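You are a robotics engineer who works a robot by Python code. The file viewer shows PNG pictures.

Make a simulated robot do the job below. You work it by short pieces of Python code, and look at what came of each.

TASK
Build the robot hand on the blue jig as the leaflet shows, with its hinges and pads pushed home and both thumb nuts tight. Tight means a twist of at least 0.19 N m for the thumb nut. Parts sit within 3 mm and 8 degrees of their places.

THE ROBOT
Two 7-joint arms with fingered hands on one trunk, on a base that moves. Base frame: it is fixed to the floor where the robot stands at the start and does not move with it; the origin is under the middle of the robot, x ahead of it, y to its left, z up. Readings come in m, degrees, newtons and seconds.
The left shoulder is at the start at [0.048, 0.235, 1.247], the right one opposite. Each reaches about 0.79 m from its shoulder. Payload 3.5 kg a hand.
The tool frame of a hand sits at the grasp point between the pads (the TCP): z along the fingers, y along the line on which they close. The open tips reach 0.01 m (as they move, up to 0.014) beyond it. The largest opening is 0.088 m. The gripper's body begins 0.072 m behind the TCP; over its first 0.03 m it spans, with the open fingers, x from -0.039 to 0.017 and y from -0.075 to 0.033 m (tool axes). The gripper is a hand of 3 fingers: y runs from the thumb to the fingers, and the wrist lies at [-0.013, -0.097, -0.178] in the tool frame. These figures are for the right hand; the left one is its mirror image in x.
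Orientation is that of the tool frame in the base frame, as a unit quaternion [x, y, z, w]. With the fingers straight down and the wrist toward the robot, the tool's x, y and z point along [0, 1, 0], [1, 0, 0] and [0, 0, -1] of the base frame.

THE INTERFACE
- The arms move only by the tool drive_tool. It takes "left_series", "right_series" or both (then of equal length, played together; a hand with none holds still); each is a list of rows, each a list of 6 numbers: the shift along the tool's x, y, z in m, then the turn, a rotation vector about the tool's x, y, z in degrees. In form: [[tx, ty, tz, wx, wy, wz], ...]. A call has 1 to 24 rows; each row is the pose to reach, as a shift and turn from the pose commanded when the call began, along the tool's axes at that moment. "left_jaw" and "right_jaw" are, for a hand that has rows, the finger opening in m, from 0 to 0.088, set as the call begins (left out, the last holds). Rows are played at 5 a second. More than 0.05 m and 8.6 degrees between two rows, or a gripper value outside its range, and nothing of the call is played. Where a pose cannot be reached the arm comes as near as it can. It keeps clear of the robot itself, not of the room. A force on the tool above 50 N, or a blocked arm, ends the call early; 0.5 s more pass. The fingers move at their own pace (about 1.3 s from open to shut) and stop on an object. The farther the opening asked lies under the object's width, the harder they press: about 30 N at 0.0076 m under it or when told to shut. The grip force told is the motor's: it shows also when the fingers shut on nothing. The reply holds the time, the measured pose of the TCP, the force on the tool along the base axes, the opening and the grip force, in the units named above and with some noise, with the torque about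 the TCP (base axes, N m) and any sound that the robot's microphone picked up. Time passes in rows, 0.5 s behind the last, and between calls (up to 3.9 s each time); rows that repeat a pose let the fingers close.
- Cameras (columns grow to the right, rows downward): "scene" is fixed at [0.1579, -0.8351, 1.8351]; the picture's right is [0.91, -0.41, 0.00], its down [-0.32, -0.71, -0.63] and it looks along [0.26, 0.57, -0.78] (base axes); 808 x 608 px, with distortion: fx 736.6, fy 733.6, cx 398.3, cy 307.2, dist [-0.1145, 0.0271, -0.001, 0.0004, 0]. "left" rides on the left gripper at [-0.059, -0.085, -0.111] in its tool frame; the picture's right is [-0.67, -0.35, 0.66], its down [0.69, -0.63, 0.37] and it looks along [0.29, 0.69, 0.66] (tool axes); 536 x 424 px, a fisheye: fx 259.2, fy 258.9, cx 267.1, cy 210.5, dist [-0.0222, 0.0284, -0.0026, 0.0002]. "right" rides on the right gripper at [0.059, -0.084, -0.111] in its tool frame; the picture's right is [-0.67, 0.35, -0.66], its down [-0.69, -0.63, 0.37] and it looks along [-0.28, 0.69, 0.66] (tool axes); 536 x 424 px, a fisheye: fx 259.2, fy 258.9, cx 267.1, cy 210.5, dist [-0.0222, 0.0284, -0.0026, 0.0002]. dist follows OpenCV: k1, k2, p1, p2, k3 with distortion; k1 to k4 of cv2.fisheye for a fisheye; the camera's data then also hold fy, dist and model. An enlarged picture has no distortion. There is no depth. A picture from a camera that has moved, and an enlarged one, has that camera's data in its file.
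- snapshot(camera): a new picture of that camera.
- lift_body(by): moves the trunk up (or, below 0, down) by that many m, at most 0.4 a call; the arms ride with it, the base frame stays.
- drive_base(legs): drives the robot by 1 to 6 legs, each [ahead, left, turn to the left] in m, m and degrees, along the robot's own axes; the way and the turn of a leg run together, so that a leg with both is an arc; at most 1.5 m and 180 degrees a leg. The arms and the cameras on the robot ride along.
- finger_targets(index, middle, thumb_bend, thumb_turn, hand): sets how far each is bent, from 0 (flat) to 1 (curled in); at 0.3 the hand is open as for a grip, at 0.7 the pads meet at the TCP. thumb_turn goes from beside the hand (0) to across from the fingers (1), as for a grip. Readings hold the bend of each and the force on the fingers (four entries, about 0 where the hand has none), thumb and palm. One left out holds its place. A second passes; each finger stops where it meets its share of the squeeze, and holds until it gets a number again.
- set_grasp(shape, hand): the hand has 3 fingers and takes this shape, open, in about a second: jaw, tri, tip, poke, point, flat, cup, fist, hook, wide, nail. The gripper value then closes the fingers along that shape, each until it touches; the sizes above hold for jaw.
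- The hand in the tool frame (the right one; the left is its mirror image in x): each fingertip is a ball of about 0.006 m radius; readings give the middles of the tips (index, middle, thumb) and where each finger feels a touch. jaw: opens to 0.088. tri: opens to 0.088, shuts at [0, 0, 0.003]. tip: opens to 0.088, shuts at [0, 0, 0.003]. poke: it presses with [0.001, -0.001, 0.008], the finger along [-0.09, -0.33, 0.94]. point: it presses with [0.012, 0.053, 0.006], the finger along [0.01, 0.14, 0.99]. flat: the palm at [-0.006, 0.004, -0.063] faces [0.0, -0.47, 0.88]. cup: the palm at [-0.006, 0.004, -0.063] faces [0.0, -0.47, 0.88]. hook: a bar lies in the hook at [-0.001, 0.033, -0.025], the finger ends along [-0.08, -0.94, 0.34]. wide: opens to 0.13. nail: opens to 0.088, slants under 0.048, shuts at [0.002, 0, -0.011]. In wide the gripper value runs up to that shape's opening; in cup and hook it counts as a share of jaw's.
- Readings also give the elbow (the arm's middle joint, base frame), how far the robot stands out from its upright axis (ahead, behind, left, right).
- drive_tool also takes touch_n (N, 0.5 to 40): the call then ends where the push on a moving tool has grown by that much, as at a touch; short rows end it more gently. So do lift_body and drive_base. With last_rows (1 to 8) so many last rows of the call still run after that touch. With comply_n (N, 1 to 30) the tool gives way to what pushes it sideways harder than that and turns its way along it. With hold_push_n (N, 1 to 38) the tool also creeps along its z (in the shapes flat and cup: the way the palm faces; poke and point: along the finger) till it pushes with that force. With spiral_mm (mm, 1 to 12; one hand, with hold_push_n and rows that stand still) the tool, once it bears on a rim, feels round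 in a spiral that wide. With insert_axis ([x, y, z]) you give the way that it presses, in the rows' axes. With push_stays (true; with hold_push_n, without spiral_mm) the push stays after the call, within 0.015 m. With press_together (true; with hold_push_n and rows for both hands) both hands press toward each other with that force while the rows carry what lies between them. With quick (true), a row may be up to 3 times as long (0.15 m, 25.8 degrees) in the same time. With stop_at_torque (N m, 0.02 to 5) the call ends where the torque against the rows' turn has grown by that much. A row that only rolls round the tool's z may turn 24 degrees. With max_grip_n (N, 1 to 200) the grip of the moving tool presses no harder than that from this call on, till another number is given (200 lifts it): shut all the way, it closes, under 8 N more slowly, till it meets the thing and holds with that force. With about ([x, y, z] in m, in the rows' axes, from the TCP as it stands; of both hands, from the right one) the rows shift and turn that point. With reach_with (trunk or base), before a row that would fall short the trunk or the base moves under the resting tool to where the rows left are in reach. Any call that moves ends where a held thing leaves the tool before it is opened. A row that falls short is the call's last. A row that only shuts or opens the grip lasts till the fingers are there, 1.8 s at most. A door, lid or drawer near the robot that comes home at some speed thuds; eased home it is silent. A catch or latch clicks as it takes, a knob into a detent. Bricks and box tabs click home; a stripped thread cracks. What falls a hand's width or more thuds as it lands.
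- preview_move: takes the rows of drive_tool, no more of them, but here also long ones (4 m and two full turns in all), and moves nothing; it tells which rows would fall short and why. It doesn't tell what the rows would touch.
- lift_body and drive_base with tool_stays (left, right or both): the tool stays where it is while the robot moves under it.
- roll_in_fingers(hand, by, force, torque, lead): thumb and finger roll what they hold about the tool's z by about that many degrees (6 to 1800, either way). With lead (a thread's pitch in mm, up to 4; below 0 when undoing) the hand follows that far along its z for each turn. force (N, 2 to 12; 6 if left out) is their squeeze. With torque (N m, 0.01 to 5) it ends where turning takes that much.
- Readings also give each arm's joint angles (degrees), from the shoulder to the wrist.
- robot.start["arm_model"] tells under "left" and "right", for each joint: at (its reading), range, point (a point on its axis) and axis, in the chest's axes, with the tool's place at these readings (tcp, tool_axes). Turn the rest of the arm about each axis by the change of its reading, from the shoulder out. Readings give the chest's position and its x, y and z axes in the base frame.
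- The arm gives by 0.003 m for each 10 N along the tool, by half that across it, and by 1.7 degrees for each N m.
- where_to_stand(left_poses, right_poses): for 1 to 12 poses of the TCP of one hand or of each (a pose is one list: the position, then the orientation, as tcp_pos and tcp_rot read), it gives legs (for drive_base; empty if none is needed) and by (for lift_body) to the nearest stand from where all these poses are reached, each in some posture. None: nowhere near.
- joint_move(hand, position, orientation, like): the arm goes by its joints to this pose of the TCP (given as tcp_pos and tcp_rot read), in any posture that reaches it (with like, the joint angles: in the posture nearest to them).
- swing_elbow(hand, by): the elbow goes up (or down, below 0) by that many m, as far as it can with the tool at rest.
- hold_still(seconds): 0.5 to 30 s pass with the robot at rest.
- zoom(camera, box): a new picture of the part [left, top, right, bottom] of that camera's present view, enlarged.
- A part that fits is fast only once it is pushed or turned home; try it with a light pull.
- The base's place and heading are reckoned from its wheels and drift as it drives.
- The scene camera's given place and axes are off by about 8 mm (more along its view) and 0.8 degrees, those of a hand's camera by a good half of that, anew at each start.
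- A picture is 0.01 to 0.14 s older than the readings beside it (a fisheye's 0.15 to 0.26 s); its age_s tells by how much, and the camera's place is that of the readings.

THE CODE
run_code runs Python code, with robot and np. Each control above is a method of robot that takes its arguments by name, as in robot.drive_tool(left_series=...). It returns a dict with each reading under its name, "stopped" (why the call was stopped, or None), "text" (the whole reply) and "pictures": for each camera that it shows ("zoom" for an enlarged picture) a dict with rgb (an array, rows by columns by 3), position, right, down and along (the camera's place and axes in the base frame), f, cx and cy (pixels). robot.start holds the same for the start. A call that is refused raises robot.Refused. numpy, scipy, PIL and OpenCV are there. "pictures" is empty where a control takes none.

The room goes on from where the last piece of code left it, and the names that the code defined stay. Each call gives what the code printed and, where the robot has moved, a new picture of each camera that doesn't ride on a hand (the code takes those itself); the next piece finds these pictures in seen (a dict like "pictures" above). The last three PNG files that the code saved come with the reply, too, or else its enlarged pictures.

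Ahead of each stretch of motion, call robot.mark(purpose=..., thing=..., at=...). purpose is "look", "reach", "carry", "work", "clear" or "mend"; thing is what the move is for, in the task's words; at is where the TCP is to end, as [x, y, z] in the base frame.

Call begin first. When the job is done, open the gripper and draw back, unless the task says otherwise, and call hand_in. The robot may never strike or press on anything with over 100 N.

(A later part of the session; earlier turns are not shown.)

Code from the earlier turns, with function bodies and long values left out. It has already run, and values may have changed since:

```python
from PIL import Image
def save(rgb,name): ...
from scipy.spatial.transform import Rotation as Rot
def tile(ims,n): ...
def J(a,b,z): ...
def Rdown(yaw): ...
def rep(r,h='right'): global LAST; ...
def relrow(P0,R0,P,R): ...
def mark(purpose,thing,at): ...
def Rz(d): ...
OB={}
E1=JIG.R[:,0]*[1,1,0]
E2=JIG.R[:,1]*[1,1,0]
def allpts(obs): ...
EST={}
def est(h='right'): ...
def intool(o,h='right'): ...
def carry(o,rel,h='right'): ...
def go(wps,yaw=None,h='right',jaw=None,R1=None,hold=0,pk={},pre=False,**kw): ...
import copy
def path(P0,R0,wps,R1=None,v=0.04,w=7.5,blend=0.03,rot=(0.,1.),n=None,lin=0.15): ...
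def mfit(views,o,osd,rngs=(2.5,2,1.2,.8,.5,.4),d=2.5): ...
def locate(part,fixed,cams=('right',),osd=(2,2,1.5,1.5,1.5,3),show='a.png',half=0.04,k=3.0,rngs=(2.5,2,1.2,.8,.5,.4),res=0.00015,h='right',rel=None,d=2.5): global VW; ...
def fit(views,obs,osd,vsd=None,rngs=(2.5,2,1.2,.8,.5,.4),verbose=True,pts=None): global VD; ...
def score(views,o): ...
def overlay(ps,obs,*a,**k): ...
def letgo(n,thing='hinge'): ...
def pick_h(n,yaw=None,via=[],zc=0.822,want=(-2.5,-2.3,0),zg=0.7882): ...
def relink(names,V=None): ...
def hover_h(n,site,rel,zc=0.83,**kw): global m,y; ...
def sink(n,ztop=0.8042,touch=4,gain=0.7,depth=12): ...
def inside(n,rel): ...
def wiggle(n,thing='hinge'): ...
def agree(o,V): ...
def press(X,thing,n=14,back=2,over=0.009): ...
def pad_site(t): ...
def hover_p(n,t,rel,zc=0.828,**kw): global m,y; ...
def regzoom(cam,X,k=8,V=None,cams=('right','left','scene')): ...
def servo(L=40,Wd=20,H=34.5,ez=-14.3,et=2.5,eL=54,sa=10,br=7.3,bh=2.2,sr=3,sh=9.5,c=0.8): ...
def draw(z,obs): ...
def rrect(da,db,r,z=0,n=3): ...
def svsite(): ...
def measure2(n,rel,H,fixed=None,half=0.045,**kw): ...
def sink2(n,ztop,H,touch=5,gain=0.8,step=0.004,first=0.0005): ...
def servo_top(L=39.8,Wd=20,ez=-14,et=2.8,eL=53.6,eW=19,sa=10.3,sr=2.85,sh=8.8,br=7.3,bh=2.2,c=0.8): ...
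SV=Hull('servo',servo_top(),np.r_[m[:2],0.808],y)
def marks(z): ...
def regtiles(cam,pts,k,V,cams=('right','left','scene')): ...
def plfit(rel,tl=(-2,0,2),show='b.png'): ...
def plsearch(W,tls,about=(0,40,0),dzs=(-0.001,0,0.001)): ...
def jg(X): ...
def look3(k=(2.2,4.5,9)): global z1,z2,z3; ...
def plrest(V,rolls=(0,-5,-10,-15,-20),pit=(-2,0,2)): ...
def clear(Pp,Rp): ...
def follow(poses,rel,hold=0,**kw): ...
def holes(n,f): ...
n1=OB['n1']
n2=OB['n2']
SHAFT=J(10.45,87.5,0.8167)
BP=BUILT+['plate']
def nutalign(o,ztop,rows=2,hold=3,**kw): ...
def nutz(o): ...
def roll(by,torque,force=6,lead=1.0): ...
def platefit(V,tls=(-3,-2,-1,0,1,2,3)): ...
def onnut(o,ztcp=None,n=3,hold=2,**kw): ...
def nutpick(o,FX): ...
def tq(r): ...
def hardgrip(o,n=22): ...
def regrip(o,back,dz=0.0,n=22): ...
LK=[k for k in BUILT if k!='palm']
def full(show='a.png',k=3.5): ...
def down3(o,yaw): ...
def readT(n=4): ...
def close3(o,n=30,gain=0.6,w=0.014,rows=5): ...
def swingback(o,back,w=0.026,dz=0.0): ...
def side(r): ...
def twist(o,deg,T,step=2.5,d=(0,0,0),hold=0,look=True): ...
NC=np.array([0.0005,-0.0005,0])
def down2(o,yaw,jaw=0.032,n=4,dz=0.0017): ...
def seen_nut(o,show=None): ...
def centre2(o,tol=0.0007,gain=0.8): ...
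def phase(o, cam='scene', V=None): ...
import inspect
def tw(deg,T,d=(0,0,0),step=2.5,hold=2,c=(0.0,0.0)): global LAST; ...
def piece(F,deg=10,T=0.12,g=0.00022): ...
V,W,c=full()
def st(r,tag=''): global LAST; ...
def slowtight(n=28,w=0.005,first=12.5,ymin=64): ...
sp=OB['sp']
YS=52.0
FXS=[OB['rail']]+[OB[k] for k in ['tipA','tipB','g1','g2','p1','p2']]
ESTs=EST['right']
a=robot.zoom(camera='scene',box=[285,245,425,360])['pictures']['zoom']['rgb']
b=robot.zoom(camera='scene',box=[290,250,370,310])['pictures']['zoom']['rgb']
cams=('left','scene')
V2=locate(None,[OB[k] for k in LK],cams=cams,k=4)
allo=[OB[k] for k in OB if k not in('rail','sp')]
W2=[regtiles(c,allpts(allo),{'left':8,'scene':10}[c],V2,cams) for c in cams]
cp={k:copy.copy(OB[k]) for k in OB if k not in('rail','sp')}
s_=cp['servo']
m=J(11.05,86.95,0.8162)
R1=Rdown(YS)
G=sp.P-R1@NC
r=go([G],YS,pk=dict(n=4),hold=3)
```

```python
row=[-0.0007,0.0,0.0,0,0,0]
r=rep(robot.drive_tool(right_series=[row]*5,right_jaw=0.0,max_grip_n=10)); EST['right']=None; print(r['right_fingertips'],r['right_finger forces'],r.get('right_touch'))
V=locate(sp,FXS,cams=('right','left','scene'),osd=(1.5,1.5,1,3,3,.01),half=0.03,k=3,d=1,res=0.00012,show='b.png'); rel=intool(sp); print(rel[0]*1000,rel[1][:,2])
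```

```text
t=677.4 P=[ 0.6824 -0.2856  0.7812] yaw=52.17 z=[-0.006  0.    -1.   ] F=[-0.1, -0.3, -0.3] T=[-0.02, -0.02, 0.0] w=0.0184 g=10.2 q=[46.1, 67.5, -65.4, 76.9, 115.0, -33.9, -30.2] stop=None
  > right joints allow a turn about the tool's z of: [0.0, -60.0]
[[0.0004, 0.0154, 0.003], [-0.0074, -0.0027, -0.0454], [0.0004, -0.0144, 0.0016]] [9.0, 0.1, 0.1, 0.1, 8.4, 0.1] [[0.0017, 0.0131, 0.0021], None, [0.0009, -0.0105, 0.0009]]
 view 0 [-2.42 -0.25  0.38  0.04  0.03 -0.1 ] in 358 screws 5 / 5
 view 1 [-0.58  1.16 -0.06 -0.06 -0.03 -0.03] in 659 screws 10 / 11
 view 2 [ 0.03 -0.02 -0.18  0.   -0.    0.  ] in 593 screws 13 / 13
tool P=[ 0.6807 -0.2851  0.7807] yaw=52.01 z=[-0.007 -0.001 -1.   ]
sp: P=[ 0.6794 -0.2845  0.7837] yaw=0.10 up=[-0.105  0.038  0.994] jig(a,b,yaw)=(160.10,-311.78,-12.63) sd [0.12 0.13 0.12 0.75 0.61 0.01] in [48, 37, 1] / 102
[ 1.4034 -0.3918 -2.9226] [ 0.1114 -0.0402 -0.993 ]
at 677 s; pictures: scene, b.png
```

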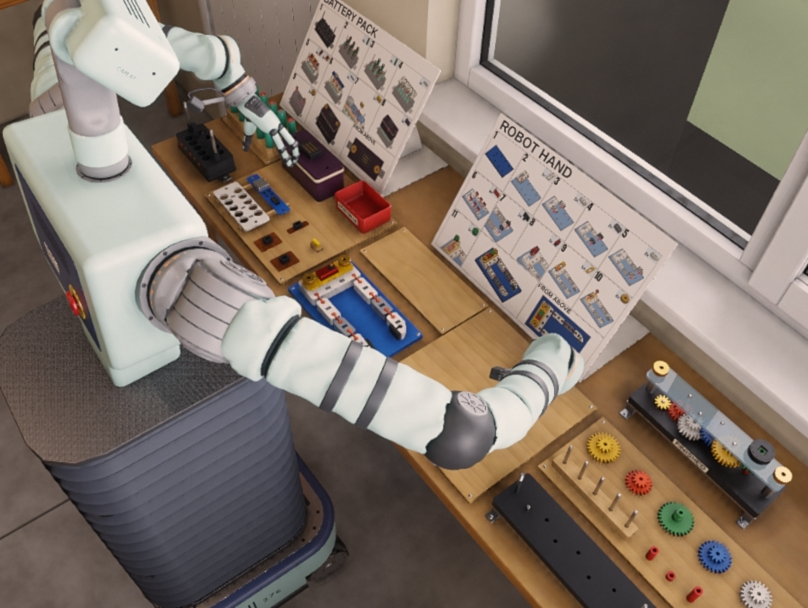

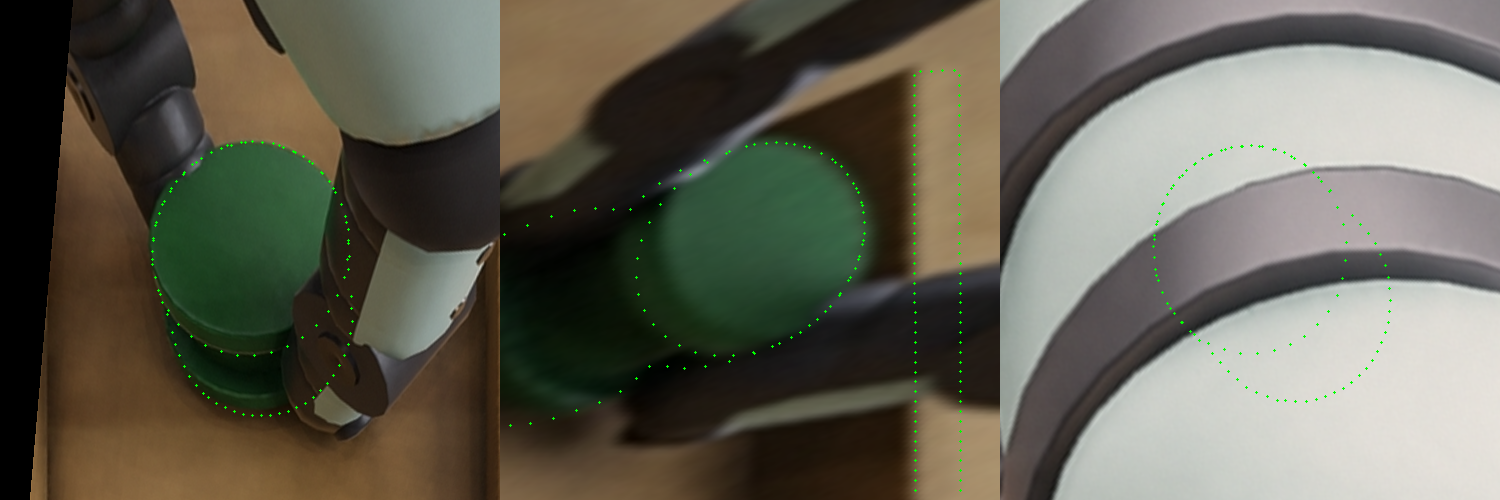

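```python
print([(q[:,0].max(),q[:,2].min(),q[:,2].max(),len(q)) for q in sp.pieces]); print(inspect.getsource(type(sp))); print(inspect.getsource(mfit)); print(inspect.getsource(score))
res=[]
for da in (-1,0,1):
  for db in (0,1,2):
    c=copy.copy(sp); c.R=np.eye(3); c.P=J(160.0+da,-313.1+db,0.7821); fit(V,[c],[(1,1,.5,1,1,.01)],rngs=(1,.7,.5,.4),verbose=False); res.append((score(V,c),c))
res.sort(key=lambda t:-t[0])
for s_,c in res[:4]: print(s_,c)
c=res[0][1]; save(tile([overlay(v,[c],c.P,0.03,c.P[2],res=0.00012) for v in V[:2]],2),'b.png')
```

```text
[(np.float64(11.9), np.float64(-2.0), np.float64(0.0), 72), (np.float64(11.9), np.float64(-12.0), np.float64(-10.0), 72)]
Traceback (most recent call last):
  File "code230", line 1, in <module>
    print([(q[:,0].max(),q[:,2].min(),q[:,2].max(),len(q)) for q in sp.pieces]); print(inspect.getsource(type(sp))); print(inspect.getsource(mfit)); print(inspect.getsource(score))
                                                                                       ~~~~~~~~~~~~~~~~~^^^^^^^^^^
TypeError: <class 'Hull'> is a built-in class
at 677 s; pictures: none, as the robot has not moved
```

```python
res=[]
for da in (-1,0,1):
  for db in (0,1,2):
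    c=copy.copy(sp); c.R=np.eye(3); c.P=J(160.0+da,-313.1+db,0.7821); fit(V,[c],[(1,1,.5,1,1,.01)],rngs=(1,.7,.5,.4),verbose=False); res.append((score(V,c),c))
res.sort(key=lambda t:-t[0])
for s_,c in res[:4]: print(s_,c)
c=res[0][1]; save(tile([overlay(v,[c],c.P,0.03,c.P[2],res=0.00012) for v in V[:2]],2),'b.png')
z=regzoom('right',c.P[None],6,V); save(z['rgb'],'a.png')
```

```text
52.7223938703537 sp: P=[ 0.6797 -0.2847  0.7821] yaw=0.00 up=[-0.002  0.004  1.   ] jig(a,b,yaw)=(160.36,-311.98,-12.73)
50.092381447553635 sp: P=[ 0.6788 -0.2859  0.7824] yaw=-0.00 up=[-0.002 -0.003  1.   ] jig(a,b,yaw)=(159.22,-313.04,-12.73)
49.79591342806816 sp: P=[ 0.679  -0.2857  0.7823] yaw=0.00 up=[-0.002  0.003  1.   ] jig(a,b,yaw)=(159.45,-312.84,-12.73)
49.78710001707077 sp: P=[ 0.6798 -0.2847  0.782 ] yaw=0.00 up=[-0.002  0.003  1.   ] jig(a,b,yaw)=(160.42,-312.01,-12.73)
at 677 s; pictures: b.png, a.png
```

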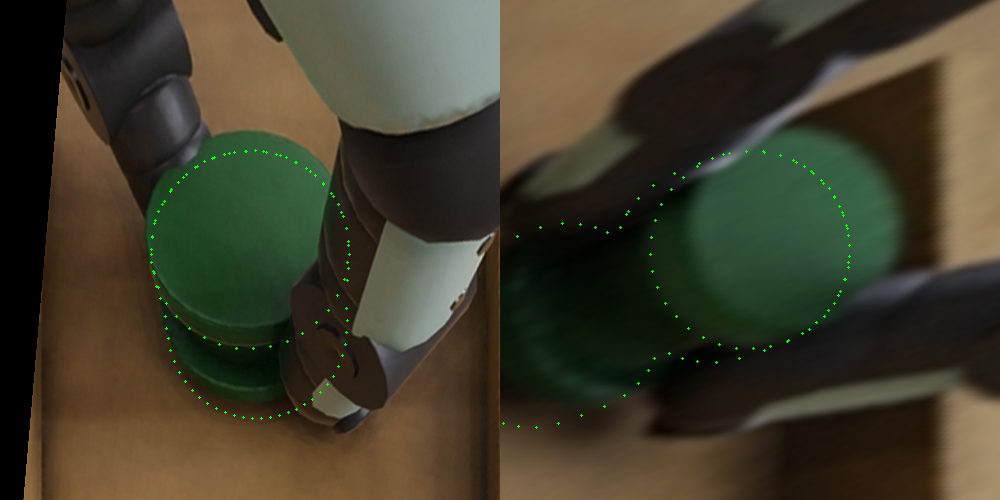

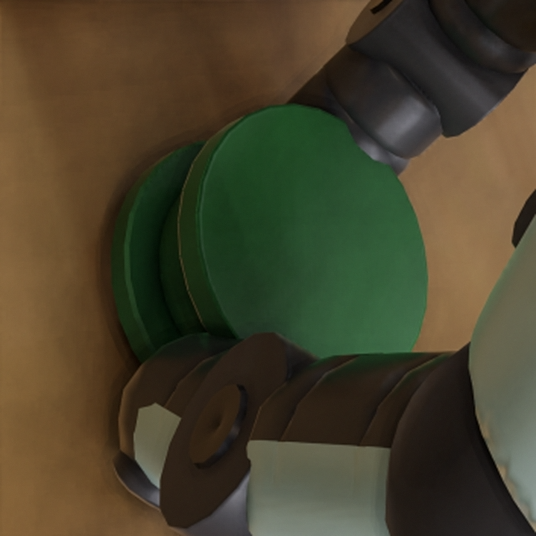

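```python
def spfit(V,P0,R0=np.eye(3),zs=(-1,0,1),d=1.0,tl=(0,),sd=(1,1,.8,2,2,.01),show='b.png',n=3):
    res=[]
    for dz in zs:
      for da,db in [(0,0),(d,0),(-d,0),(0,d),(0,-d)]:
        for tx in tl:
          for ty in tl:
            c=copy.copy(sp); c.R=Rot.from_rotvec(np.radians([tx,ty,0])).as_matrix()@R0; c.P=P0+(da*E1+db*E2+np.array([0,0,dz]))*0.001; fit(V,[c],[sd],rngs=(1,.7,.5,.4),verbose=False); res.append((score(V,c),c))
    res.sort(key=lambda t:-t[0])
    for s_,c in res[:n]: print(round(s_,1),c)
    sp.P,sp.R=res[0][1].P,res[0][1].R
    if show: save(tile([overlay(v,[sp],sp.P,0.03,sp.P[2],res=0.00012) for v in V],len(V)),show)
spfit(V[:2],J(160.5,-312,0.784)); rel=intool(sp); print(rel[0]*1000,rel[1][:,2])
```

```text
105.0 sp: P=[ 0.68   -0.2843  0.7846] yaw=-0.00 up=[0.007 0.022 1.   ] jig(a,b,yaw)=(160.73,-311.75,-12.74)
104.6 sp: P=[ 0.6797 -0.2846  0.7848] yaw=-0.00 up=[0.008 0.001 1.   ] jig(a,b,yaw)=(160.44,-311.91,-12.73)
103.2 sp: P=[ 0.68   -0.2844  0.7846] yaw=-0.00 up=[0.006 0.02  1.   ] jig(a,b,yaw)=(160.73,-311.80,-12.74)
[ 1.0356  0.1064 -3.8591] [ 0.0129  0.0165 -0.9998]
at 677 s; pictures: b.png
```

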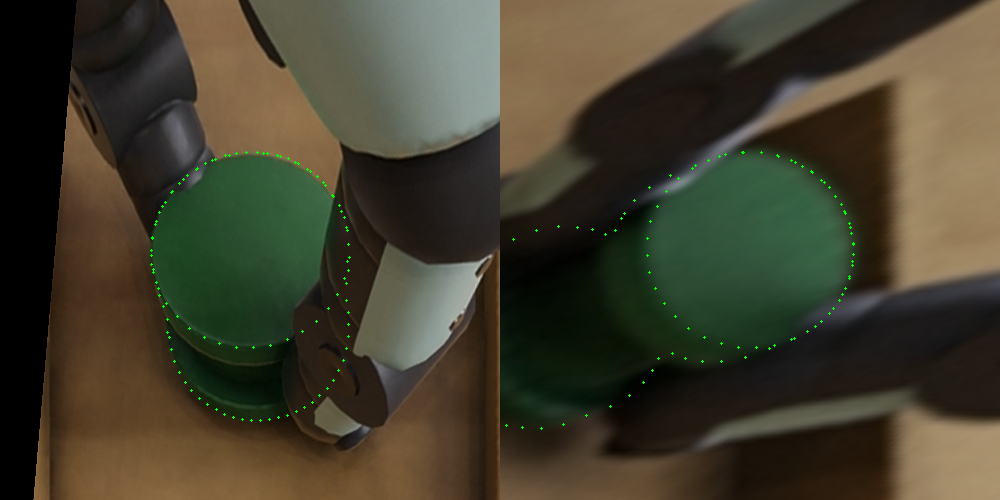

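```python
YP=78.0; R1=Rdown(YP); P0,R0=est('right')
cb=rel[0]+rel[1]@np.array([0,0,-0.012]); G=np.r_[m[:2],0.8162+0.006]-R1@cb; print(G)
mark('carry','green spool',[G[0],G[1],0.819])
r=go([[P0[0],P0[1],0.83],[G[0],G[1],0.852],G],YP,hold=3,pk=dict(blend=0.02,rot=(0.2,0.85)))
print(r['right_fingertips'],r['right_finger forces'])
V=locate(None,[OB[k] for k in BP]+[n1,n2],cams=('right','left','scene'),k=4); carry(sp,rel); spfit(V,sp.P.copy(),sp.R.copy()); print(intool(sp)[0]*1000,intool(sp)[1][:,2])
e=sp.w((0,0,-12))-m; print('bottom off',e@E1*1000,e@E2*1000,e[2]*1000)
```

```text
[0.447  0.0715 0.8303]
t=682.4 P=[0.4491 0.0702 0.8251] yaw=77.69 z=[ 0.004 -0.    -1.   ] F=[1.1, 0.3, -0.7] T=[0.0, -0.04, -0.01] w=0.0189 g=10.5 q=[60.1, 34.1, -76.8, 110.5, 57.6, -60.6, 45.7] stop=None
  > right joints allow a turn about the tool's z of: [90.0, -260.0]
[[0.0011, 0.0144, 0.0032], [-0.0072, -0.0014, -0.0493], [0.0004, -0.0144, 0.0016]] [10.9, 0.0, 0.0, 0.0, 9.9, 0.0]
 view 0 [-1.49  0.77  0.77  0.1   0.02  0.05] in 865 screws 2 / 2
 view 1 [-0.51  1.13  0.57 -0.14  0.01 -0.1 ] in 1042 screws 9 / 9
 view 2 [-0.03  0.12 -0.17 -0.   -0.    0.  ] in 403 screws 10 / 13
tool P=[0.4479 0.0715 0.8276] yaw=77.74 z=[ 0.005  0.003 -1.   ]
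149.3 sp: P=[0.4472 0.0719 0.8313] yaw=25.72 up=[-0.01   0.008  1.   ] jig(a,b,yaw)=(12.14,87.01,12.99)
148.8 sp: P=[0.4473 0.0719 0.8312] yaw=25.72 up=[-0.007  0.007  1.   ] jig(a,b,yaw)=(12.24,87.04,12.99)
145.6 sp: P=[0.4472 0.0719 0.8312] yaw=25.72 up=[-0.008  0.009  1.   ] jig(a,b,yaw)=(12.24,87.07,12.99)
[ 0.8175  0.2019 -3.7203] [ 0.0072  0.009  -0.9999]
bottom off 1.1832549053802417 -0.05276440736138909 3.108061144766361
at 682 s; pictures: scene, b.png
```

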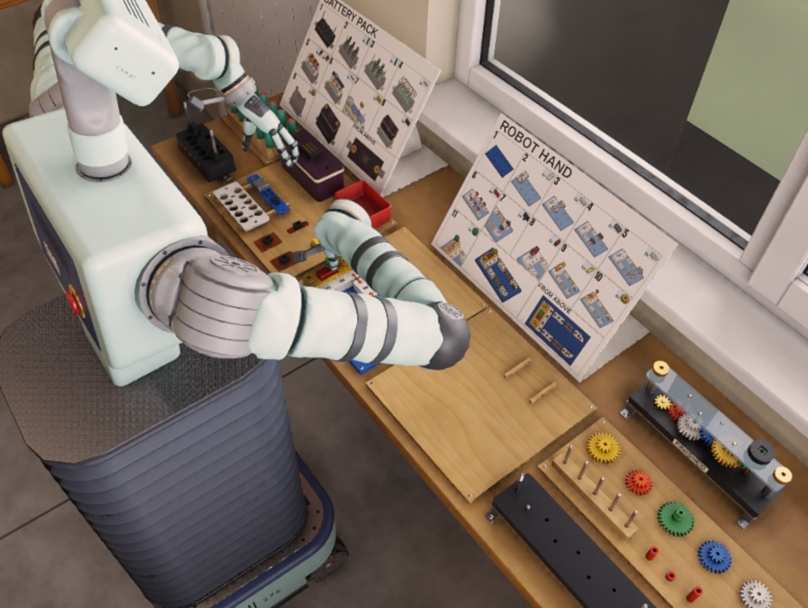

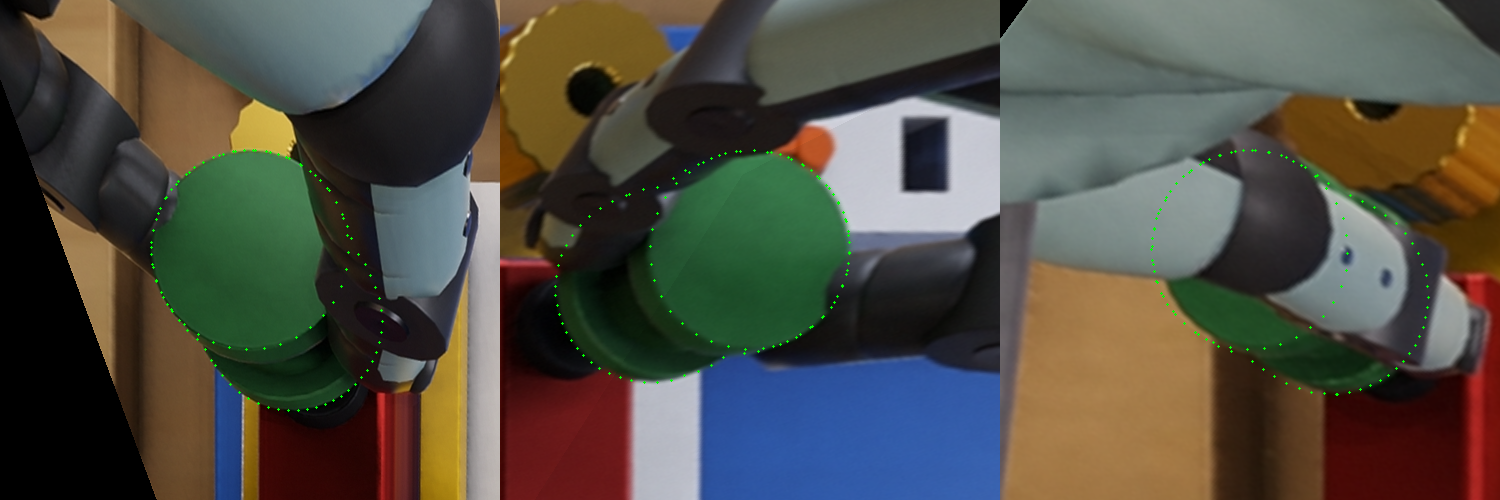

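```python
def spmeas(show='b.png',zs=(-0.7,0,0.7)):
    global rel,e,V
    V=locate(None,[OB[k] for k in BP]+[n1,n2],cams=('right','left','scene'),k=4); carry(sp,rel); spfit(V,sp.P.copy(),sp.R.copy(),zs=zs,d=0.7,show=show,n=2); rel=intool(sp); print('in tool',rel[0]*1000,rel[1][:,2])
    e=sp.w((0,0,-12))-m; print('bottom off a,b,z',round(e@E1*1000,2),round(e@E2*1000,2),round(e[2]*1000,2))
rel=intool(sp); P,R=est(); D=-e*[0.9,0.9,0]+[0,0,-0.0014]
row=relrow(P,R,P+D,R); r=rep(robot.drive_tool(right_series=[row]*3)); EST['right']=None; spmeas()
```

```text
t=683.1 P=[0.4485 0.0707 0.8254] yaw=77.69 z=[ 0.004 -0.    -1.   ] F=[-0.2, 0.2, 0.0] T=[-0.03, 0.0, -0.01] w=0.0189 g=9.8 q=[60.0, 33.8, -76.8, 110.5, 57.4, -60.7, 45.8] stop=None
  > right joints allow a turn about the tool's z of: [90.0, -260.0]
 view 0 [-1.26 -2.36  0.98  0.18 -0.    0.05] in 860 screws 2 / 2
 view 1 [-0.53  1.17  0.54 -0.14  0.01 -0.1 ] in 1053 screws 9 / 9
 view 2 [-0.03  0.05 -0.12 -0.   -0.    0.  ] in 375 screws 10 / 13
tool P=[0.4481 0.0711 0.8265] yaw=77.73 z=[ 0.004  0.001 -1.   ]
158.7 sp: P=[0.4473 0.0714 0.8304] yaw=25.71 up=[-0.006  0.007  1.   ] jig(a,b,yaw)=(12.15,86.51,12.98)
158.1 sp: P=[0.4473 0.0714 0.8304] yaw=25.71 up=[-0.006  0.008  1.   ] jig(a,b,yaw)=(12.16,86.53,12.98)
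in tool [ 0.8412  0.1426 -3.8474] [ 0.0034  0.0074 -1.    ]
bottom off a,b,z 1.15 -0.54 2.16
at 683 s; pictures: scene, b.png
```

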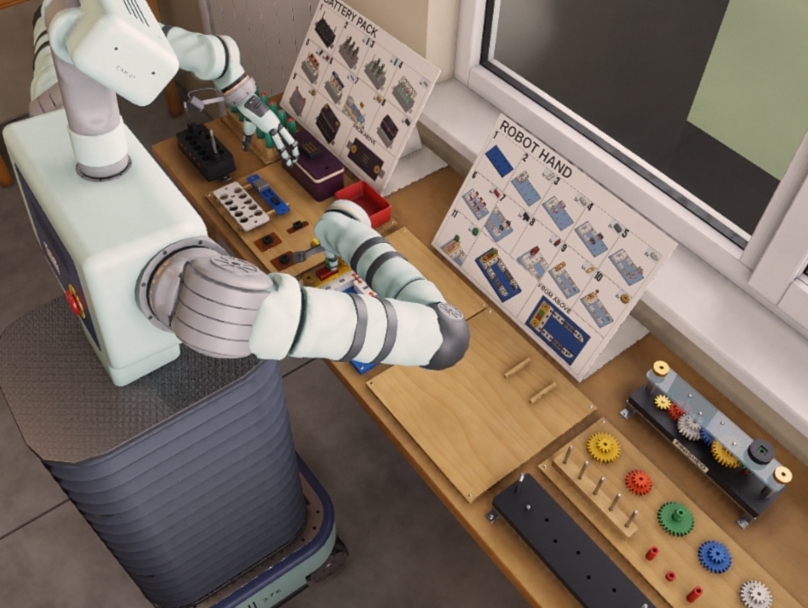

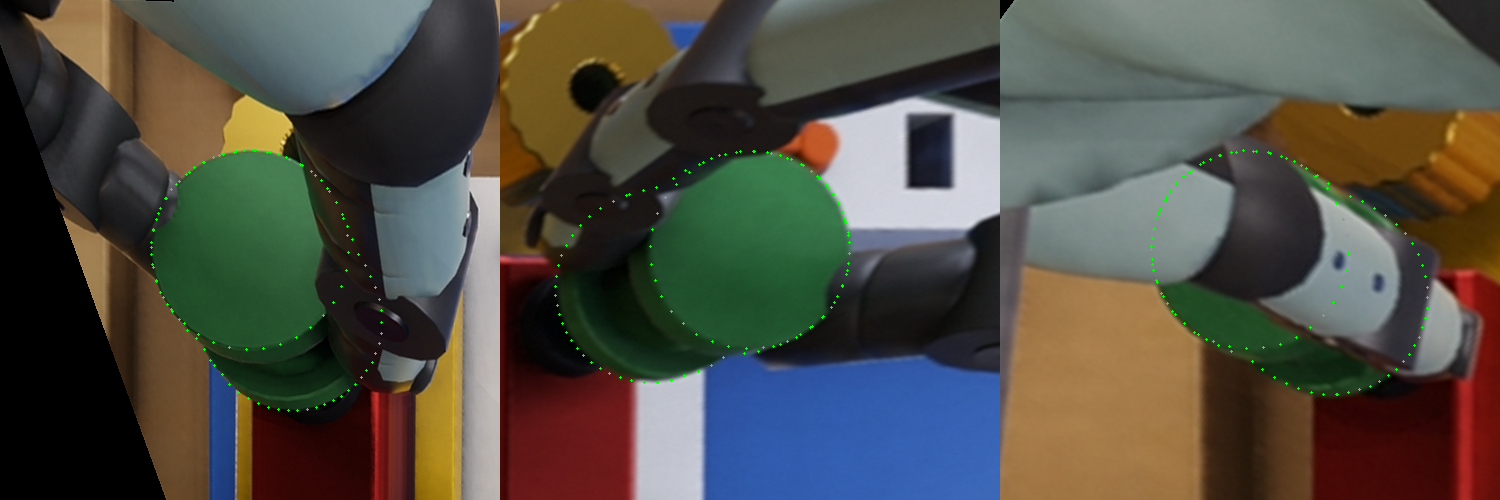

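```python
P,R=est(); D=-e*[0.9,0.9,0]+[0,0,-0.0008]
row=relrow(P,R,P+D,R); r=rep(robot.drive_tool(right_series=[row]*3)); EST['right']=None; spmeas()
```

```text
t=684.0 P=[0.4458 0.0707 0.8247] yaw=77.69 z=[ 0.004 -0.    -1.   ] F=[0.0, 0.0, -1.2] T=[-0.02, 0.0, -0.03] w=0.0189 g=10.3 q=[59.8, 33.7, -76.9, 110.6, 57.1, -60.9, 46.1] stop=None
  > right joints allow a turn about the tool's z of: [90.0, -260.0]
 view 0 [-2.41 -1.23  0.21  0.06 -0.01 -0.06] in 851 screws 2 / 2
 view 1 [-0.59  1.1   0.64 -0.13  0.01 -0.09] in 1041 screws 9 / 9
 view 2 [-0.03  0.01 -0.07  0.   -0.   -0.  ] in 342 screws 10 / 14
tool P=[0.4458 0.0712 0.8249] yaw=77.74 z=[ 0.005  0.001 -1.   ]
175.5 sp: P=[0.445  0.0716 0.8286] yaw=25.72 up=[-0.007  0.006  1.   ] jig(a,b,yaw)=(10.03,87.28,12.99)
173.3 sp: P=[0.4451 0.0716 0.8286] yaw=25.72 up=[-0.006  0.005  1.   ] jig(a,b,yaw)=(10.05,87.27,12.99)
in tool [ 0.7933  0.2425 -3.7095] [ 0.0037  0.0066 -1.    ]
bottom off a,b,z -0.95 0.24 0.43
at 684 s; pictures: scene, b.png
```

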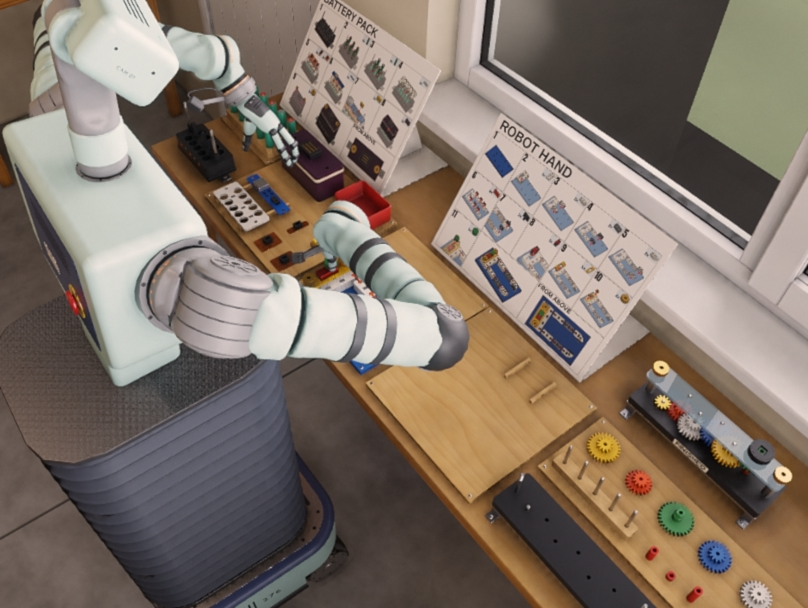

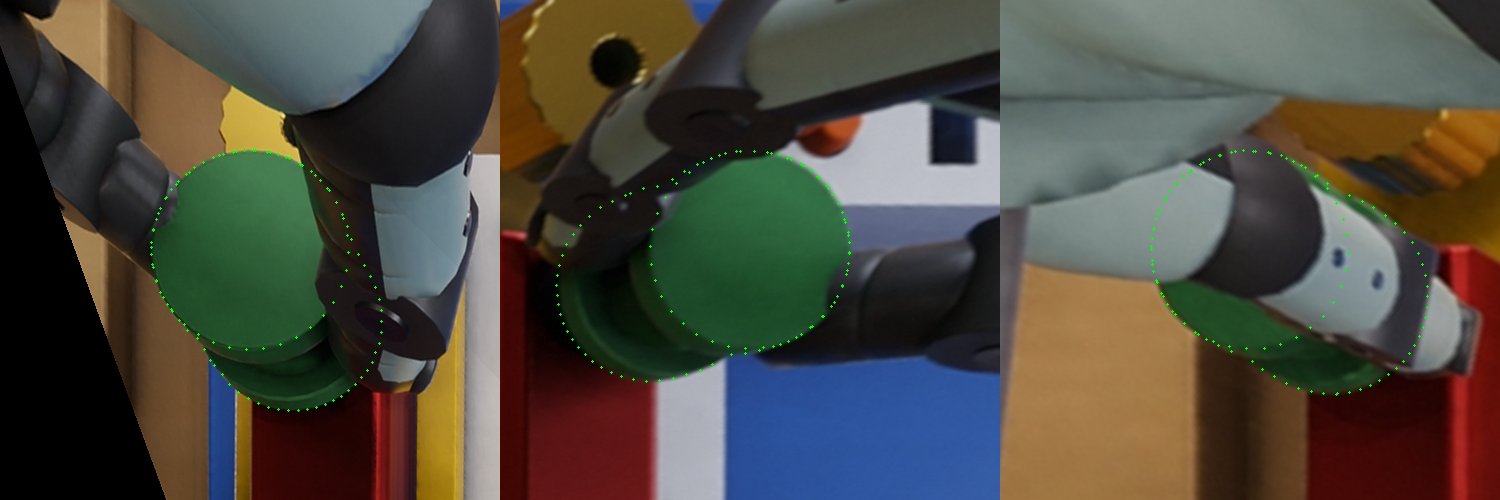

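```python
mark('work','green spool',[0.4465,0.0712,0.8185])
P,R=est(); D=-e*[0.7,0.7,0]
rows=[relrow(P,R,P+D-[0,0,z],R) for z in [0.0,0.0008,0.002,0.0035,0.005,0.0065,0.008]]
r=rep(robot.drive_tool(right_series=rows,touch_n=4)); EST['right']=None; print(r['right_finger forces'],r.get('sound')); spmeas(zs=(-1,0,1,2))
```

```text
t=685.7 P=[0.4459 0.0709 0.8175] yaw=77.69 z=[ 0.004 -0.    -1.   ] F=[0.5, 0.3, 3.7] T=[0.03, -0.04, -0.01] w=0.0194 g=10.4 q=[59.1, 33.3, -77.1, 109.7, 56.2, -60.1, 45.4] stop=None
  > right joints allow a turn about the tool's z of: [90.0, -260.0]
  > heard: snap
[12.9, 0.0, 0.0, 0.0, 10.1, 0.0] None
 view 0 [ 0.71 -1.59  1.16  0.23 -0.04  0.01] in 784 screws 2 / 4
 view 1 [-0.56  0.85  0.74 -0.11  0.01 -0.09] in 1007 screws 9 / 9
 view 2 [-0.05  0.09 -0.15 -0.   -0.01  0.  ] in 373 screws 10 / 13
tool P=[0.447  0.0716 0.8198] yaw=77.78 z=[ 0.006  0.005 -1.   ]
173.0 sp: P=[0.4461 0.0718 0.8237] yaw=25.76 up=[-0.001 -0.008  1.   ] jig(a,b,yaw)=(11.10,87.24,13.02)
172.0 sp: P=[0.4461 0.0719 0.8236] yaw=25.76 up=[-0.001 -0.008  1.   ] jig(a,b,yaw)=(11.13,87.24,13.02)
in tool [ 0.869   0.0616 -3.92  ] [-0.0057 -0.0023 -1.    ]
bottom off a,b,z 0.09 0.38 -4.53
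at 686 s; pictures: scene, b.png
```

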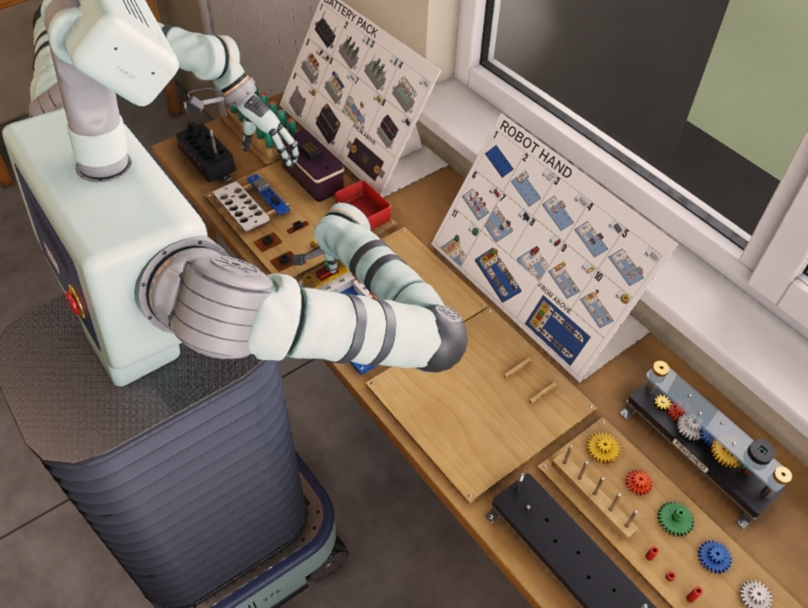

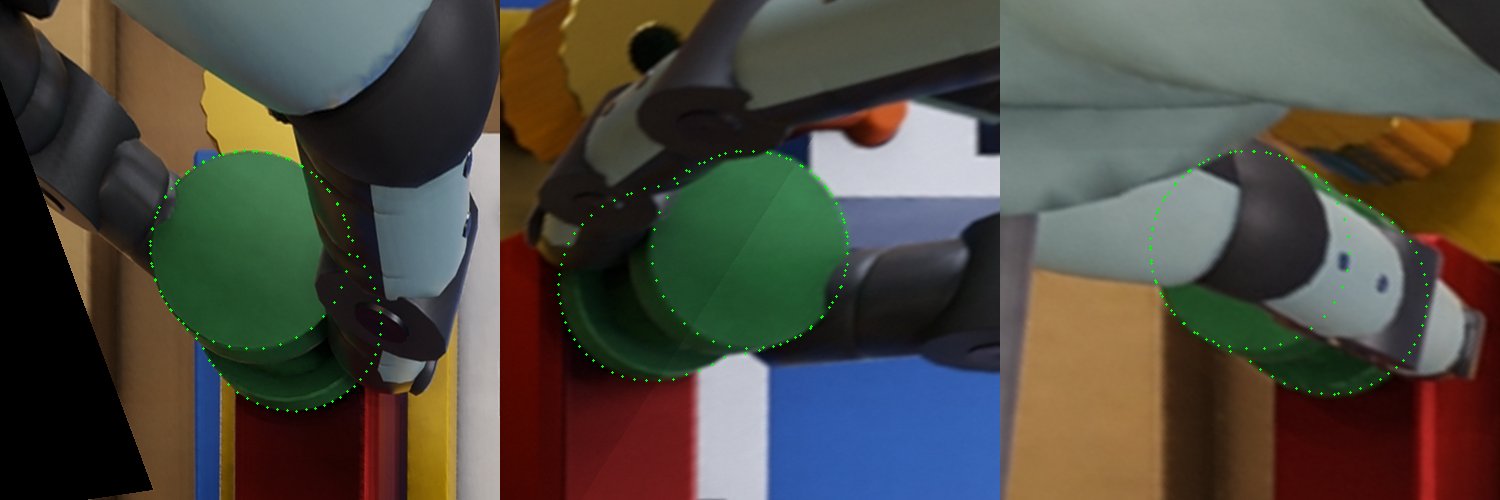

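```python
P,R=est()
rows=[relrow(P,R,P-[0,0,z],R) for z in [0.0,0.001,0.002,0.003,0.004,0.005,0.006]]
r=rep(robot.drive_tool(right_series=rows,touch_n=9,right_jaw=0.0,max_grip_n=16)); EST['right']=None; print(r['right_finger forces'],r['right_fingertips'],r.get('right_touch')); spmeas(zs=(-1,0,1,2))
```

```text
t=687.5 P=[0.4464 0.0702 0.8183] yaw=77.69 z=[ 0.004  0.002 -1.   ] F=[1.2, 0.0, 3.5] T=[0.07, -0.01, -0.02] w=0.0186 g=16.0 q=[59.1, 33.4, -77.0, 109.5, 56.4, -59.9, 45.2] stop=stopped in row 7 (right hand): the force on the tool changed by as much as was asked; the commanded pose now lies on the row's line, as far along as the tool got
  > right joints allow a turn about the tool's z of: [90.0, -260.0]
  > stopped in row 7 (right hand): the force on the tool changed by as much as was asked; the commanded pose now lies on the row's line, as far along as the tool got
[22.3, 0.1, 0.0, 0.0, 17.3, 0.1] [[0.0026, 0.0132, 0.0025], [-0.0072, -0.0014, -0.0493], [0.0, -0.0127, 0.003]] [[0.0029, 0.0116, 0.0016], None, [0.0015, -0.0108, 0.0008]]
 view 0 [-0.56 -2.72 -0.11 -0.02  0.2   0.01] in 747 screws 2 / 3
 view 1 [-0.1   1.2   0.52 -0.12  0.06 -0.1 ] in 791 screws 8 / 9
 view 2 [-0.02  0.05 -0.07 -0.    0.   -0.  ] in 291 screws 10 / 12
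tool P=[0.4477 0.0721 0.819 ] yaw=77.70 z=[ 0.003  0.002 -1.   ]
170.8 sp: P=[0.4457 0.0722 0.8231] yaw=25.67 up=[0.008 0.002 1.   ] jig(a,b,yaw)=(10.81,87.68,12.94)
170.8 sp: P=[0.4457 0.0722 0.8231] yaw=25.67 up=[0.009 0.003 1.   ] jig(a,b,yaw)=(10.83,87.71,12.94)
in tool [ 1.9597 -0.2909 -4.1832] [-0.0097  0.0062 -0.9999]
bottom off a,b,z -0.33 0.74 -5.05
at 688 s; pictures: scene, b.png
```

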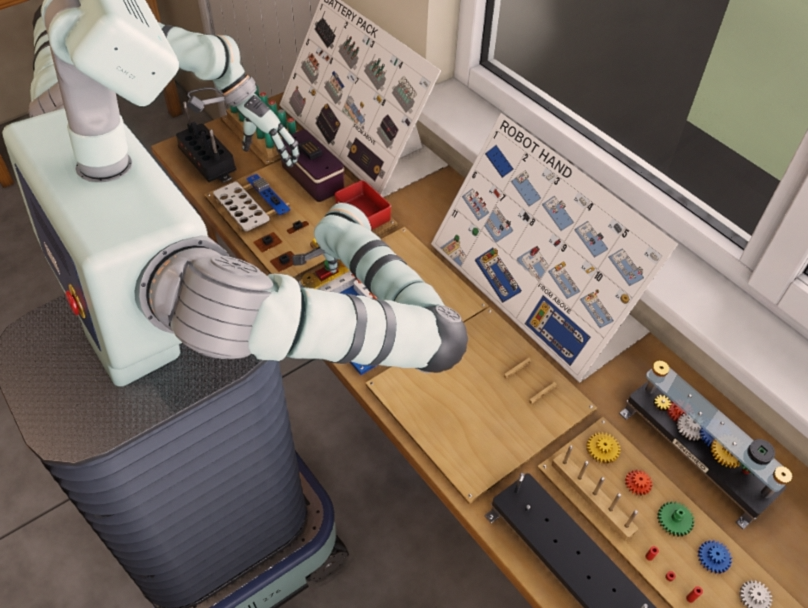

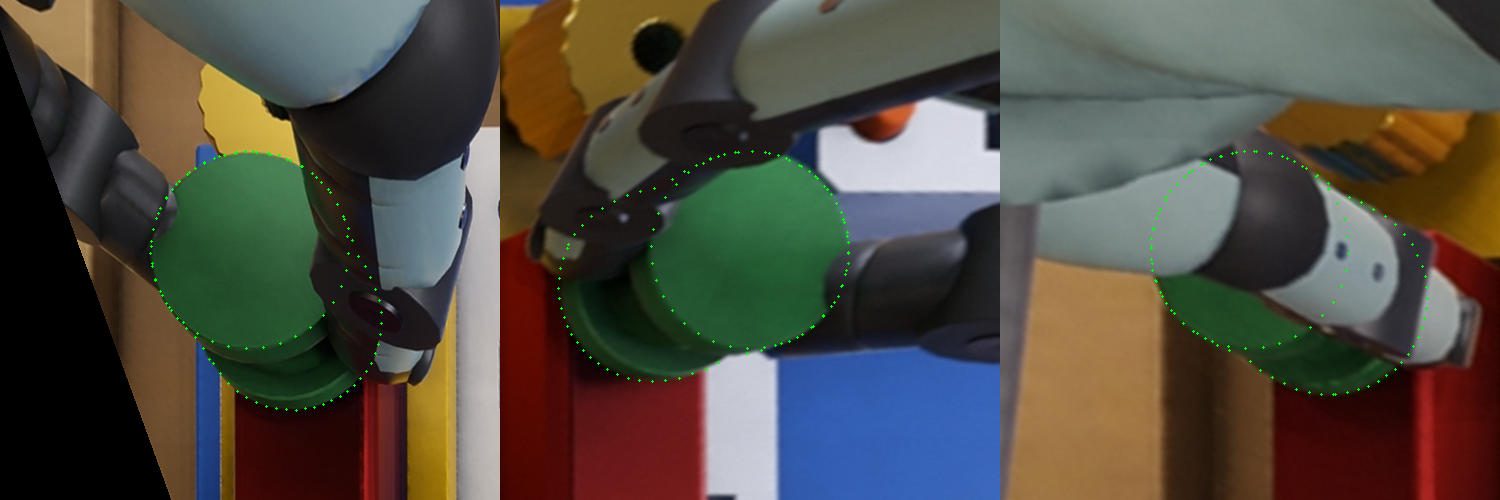

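```python
P0,R0=est(); G=J(-10,-40,0.94); mark('clear','green spool',G)
rows=[[0.]*6]*3+path(P0,R0,[P0+[0,0,0.07],G],Rdown(60),v=0.03,blend=0.035,rot=(0.3,1.0)); rows+=[rows[-1]]*2
t=robot.preview_move(right_series=rows)['text']; print(len(rows),t)
if 'every row is in reach' in t:
    r=rep(robot.drive_tool(right_series=rows,right_jaw=0.088)); EST['right']=None
    for c in ['right','left']:
        s=robot.snapshot(camera=c)['pictures'][c]; Image.fromarray(s['rgb']).resize((1072,848)).save(c+'.png')
```

```text
15 every row is in reach
right fingertips at the last pose, as now bent (base frame): [[0.459, -0.045, 0.937], [0.46, -0.063, 0.989], [0.448, -0.069, 0.938]]
t=692.1 P=[ 0.4547 -0.0587  0.9383] yaw=60.07 z=[ 0.001 -0.002 -1.   ] F=[0.3, -0.1, 0.0] T=[-0.01, -0.01, -0.02] w=0.082 g=0.0 q=[62.3, 62.2, -66.9, 140.6, 67.2, -74.6, 70.3] stop=None
  > right joints allow a turn about the tool's z of: [60.0, -290.0]
at 692 s; pictures: scene, right.png, left.png
```

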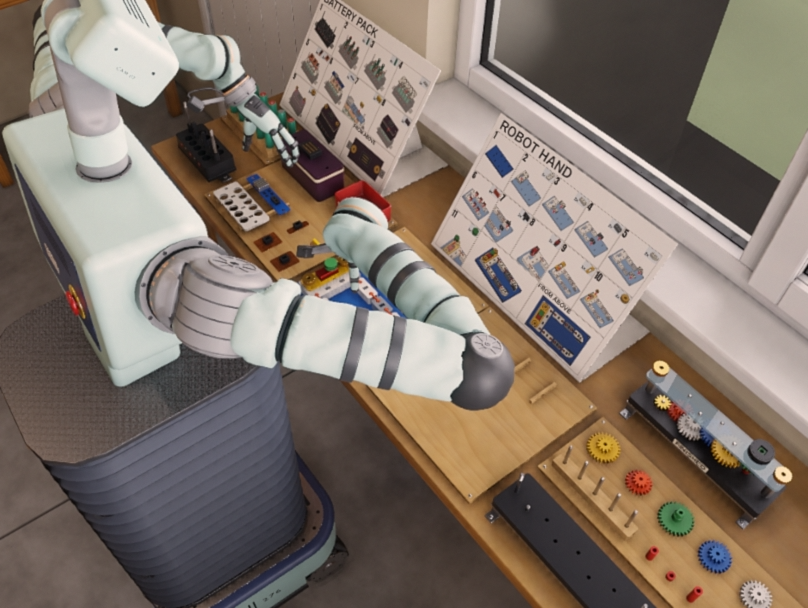

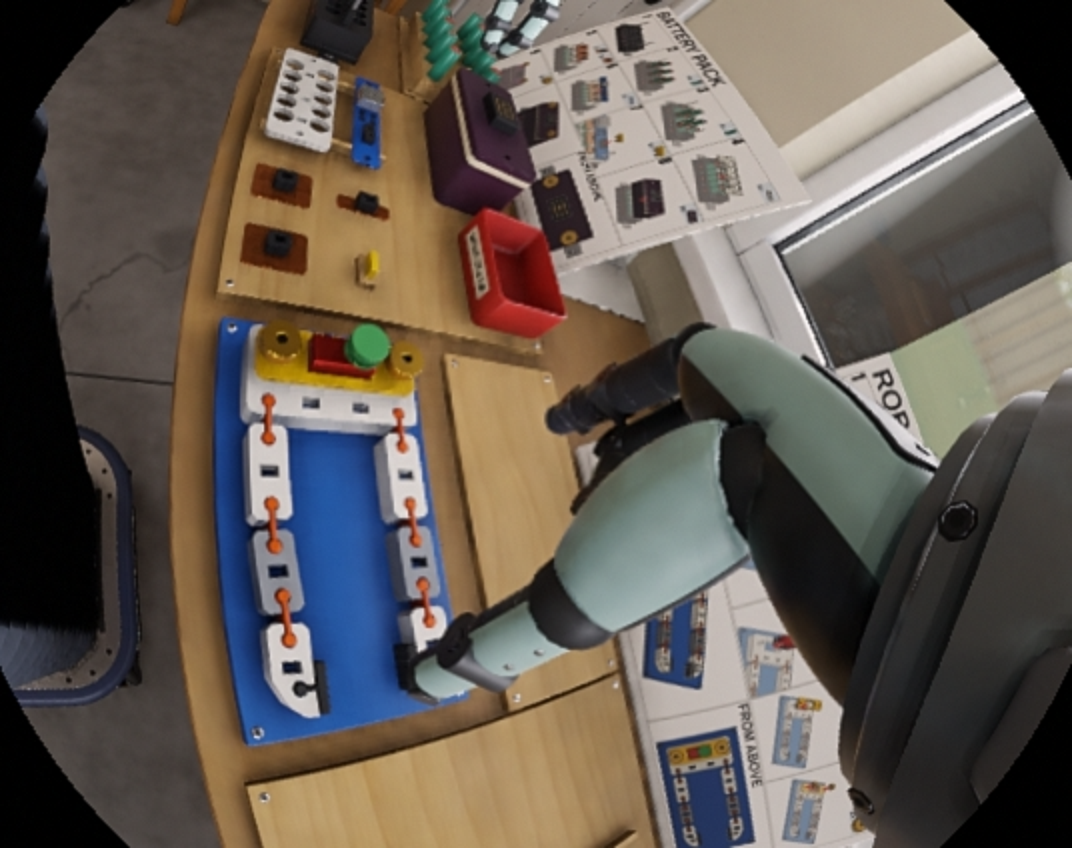

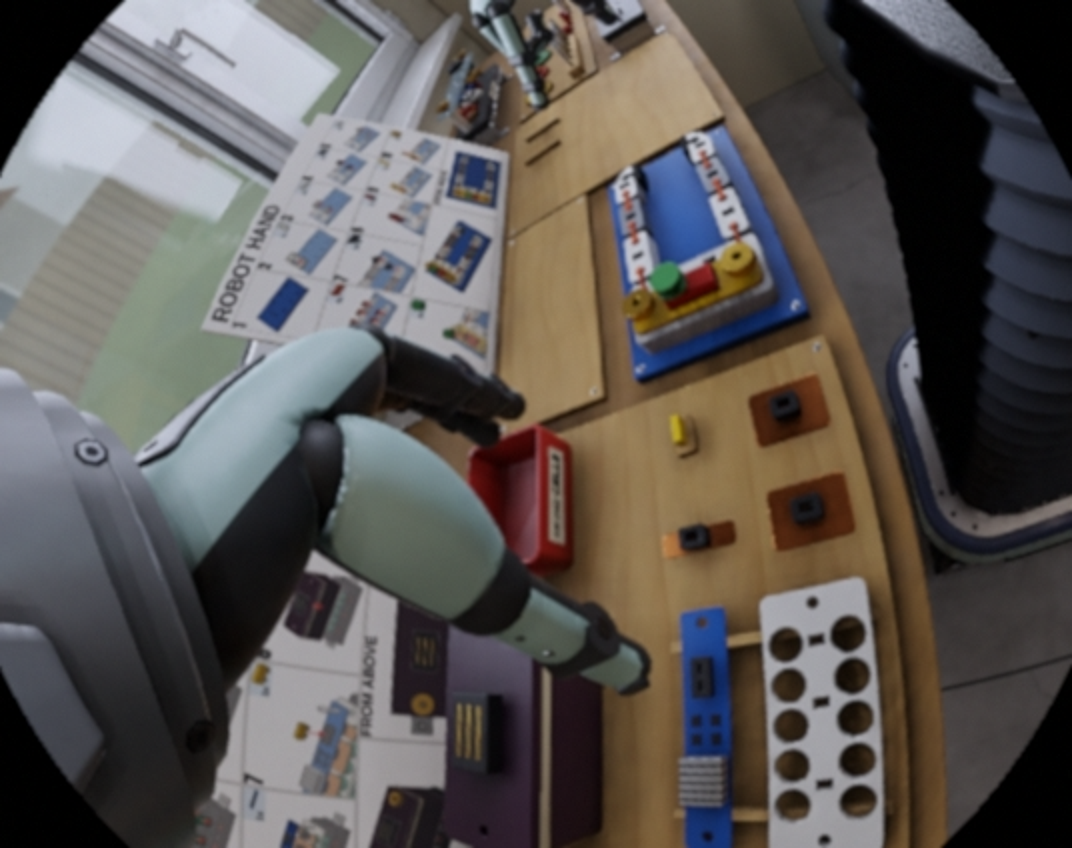

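```python
cams=('right','left','scene')
V=locate(None,[OB[k] for k in LK],cams=cams,k=4)
names=[k for k in OB if k!='rail']; allo=[OB[k] for k in names]
W=[regtiles(c,allpts(allo),{'right':6,'left':7,'scene':9}[c],V,cams) for c in cams]
cp={k:copy.copy(OB[k]) for k in names}
for k,o in cp.items():
    sd=(1,1,1,1.5,1.5,.01) if k in('n1','n2','sp') else (1,1,1,1.5,1.5,2)
    fit(W,[o],[sd],rngs=(1.5,1,.6,.4),verbose=False); print(o)
save(tile([overlay(v,list(cp.values()),J(0,0,0.7928),0.125,0.7928,res=0.00026) for v in W[:2]],2),'a.png')
def zc(cam,X,k): return regzoom(cam,np.array(X)[None],k,V)['rgb']
save(tile([zc('right',J(0,80,0.80),3.5),zc('left',J(0,80,0.80),4.5),zc('right',J(-40,-80,0.79),5)],3),'b.png')
save(zc('scene',J(0,75,0.80),10),'c.png')
```

```text
view 0 [-1.65 -1.76  0.69  0.29  0.02 -0.12] in 660 screws 10 / 11
 view 1 [-0.65  0.81  0.81 -0.12  0.02 -0.09] in 672 screws 10 / 11
 view 2 [ 0.02  0.09 -0.17  0.    0.   -0.01] in 270 screws 8 / 12
tool P=[ 0.4539 -0.0572  0.9402] yaw=60.06 z=[ 0.002 -0.002 -1.   ]
palm: P=[0.4373 0.0618 0.7912] yaw=102.59 up=[ 0.002 -0.     1.   ] jig(a,b,yaw)=(0.35,79.40,89.85)
w1: P=[0.4912 0.0126 0.791 ] yaw=12.68 up=[0.006 0.001 1.   ] jig(a,b,yaw)=(42.06,19.55,-0.05)
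w2: P=[ 0.4092 -0.006   0.7909] yaw=12.93 up=[0.01  0.005 1.   ] jig(a,b,yaw)=(-42.02,19.48,0.19)
g1: P=[ 0.4212 -0.0573  0.7909] yaw=15.69 up=[0.008 0.004 1.   ] jig(a,b,yaw)=(-41.65,-33.20,2.95)
g2: P=[ 0.5029 -0.0388  0.7909] yaw=12.55 up=[0.006 0.002 1.   ] jig(a,b,yaw)=(42.13,-33.18,-0.19)
tipA: P=[ 0.5135 -0.0864  0.7909] yaw=12.50 up=[-0.003  0.004  1.   ] jig(a,b,yaw)=(41.96,-81.98,-0.24)
tipB: P=[ 0.4319 -0.105   0.7909] yaw=9.09 up=[0.005 0.005 1.   ] jig(a,b,yaw)=(-41.74,-82.12,-3.64)
h1: P=[ 0.498  -0.0156  0.7927] yaw=12.70 up=[0.011 0.011 1.   ] jig(a,b,yaw)=(42.42,-9.52,-0.04)
h2: P=[0.4849 0.041  0.7931] yaw=12.81 up=[-0.014 -0.006  1.   ] jig(a,b,yaw)=(42.16,48.56,0.08)
h3: P=[ 0.508  -0.0617  0.793 ] yaw=12.65 up=[0.013 0.011 1.   ] jig(a,b,yaw)=(42.06,-56.67,-0.08)
h4: P=[0.4031 0.0226 0.7933] yaw=12.49 up=[ 0.002 -0.021  1.   ] jig(a,b,yaw)=(-41.71,48.72,-0.24)
h5: P=[ 0.4274 -0.08    0.793 ] yaw=12.97 up=[ 0.009 -0.013  1.   ] jig(a,b,yaw)=(-40.66,-56.78,0.24)
h6: P=[ 0.4157 -0.0336  0.7932] yaw=11.71 up=[-0.01   0.006  1.   ] jig(a,b,yaw)=(-41.82,-8.95,-1.03)
p1: P=[ 0.4368 -0.1154  0.7931] yaw=7.69 up=[ 0.009 -0.014  1.   ] jig(a,b,yaw)=(-39.28,-93.35,-5.04)
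p2: P=[ 0.5123 -0.0976  0.7929] yaw=-168.25 up=[ 0.041 -0.003  0.999] jig(a,b,yaw)=(38.35,-92.62,-180.99)
n1: P=[0.4745 0.0784 0.8122] yaw=0.01 up=[0.015 0.003 1.   ] jig(a,b,yaw)=(40.25,87.35,-12.73)
n2: P=[0.3965 0.0609 0.8123] yaw=-0.00 up=[ 0.004 -0.     1.   ] jig(a,b,yaw)=(-39.74,87.47,-12.74)
sp: P=[0.4456 0.0717 0.8233] yaw=25.67 up=[-0.002  0.002  1.   ] jig(a,b,yaw)=(10.59,87.23,12.94)
servo: P=[0.4362 0.0694 0.8073] yaw=11.23 up=[0.027 0.009 1.   ] jig(a,b,yaw)=(0.91,87.08,-1.51)
plate: P=[0.4362 0.0691 0.7981] yaw=102.64 up=[ 0.003 -0.002  1.   ] jig(a,b,yaw)=(0.81,86.73,89.90)
at 692 s; pictures: a.png, b.png, c.png
```

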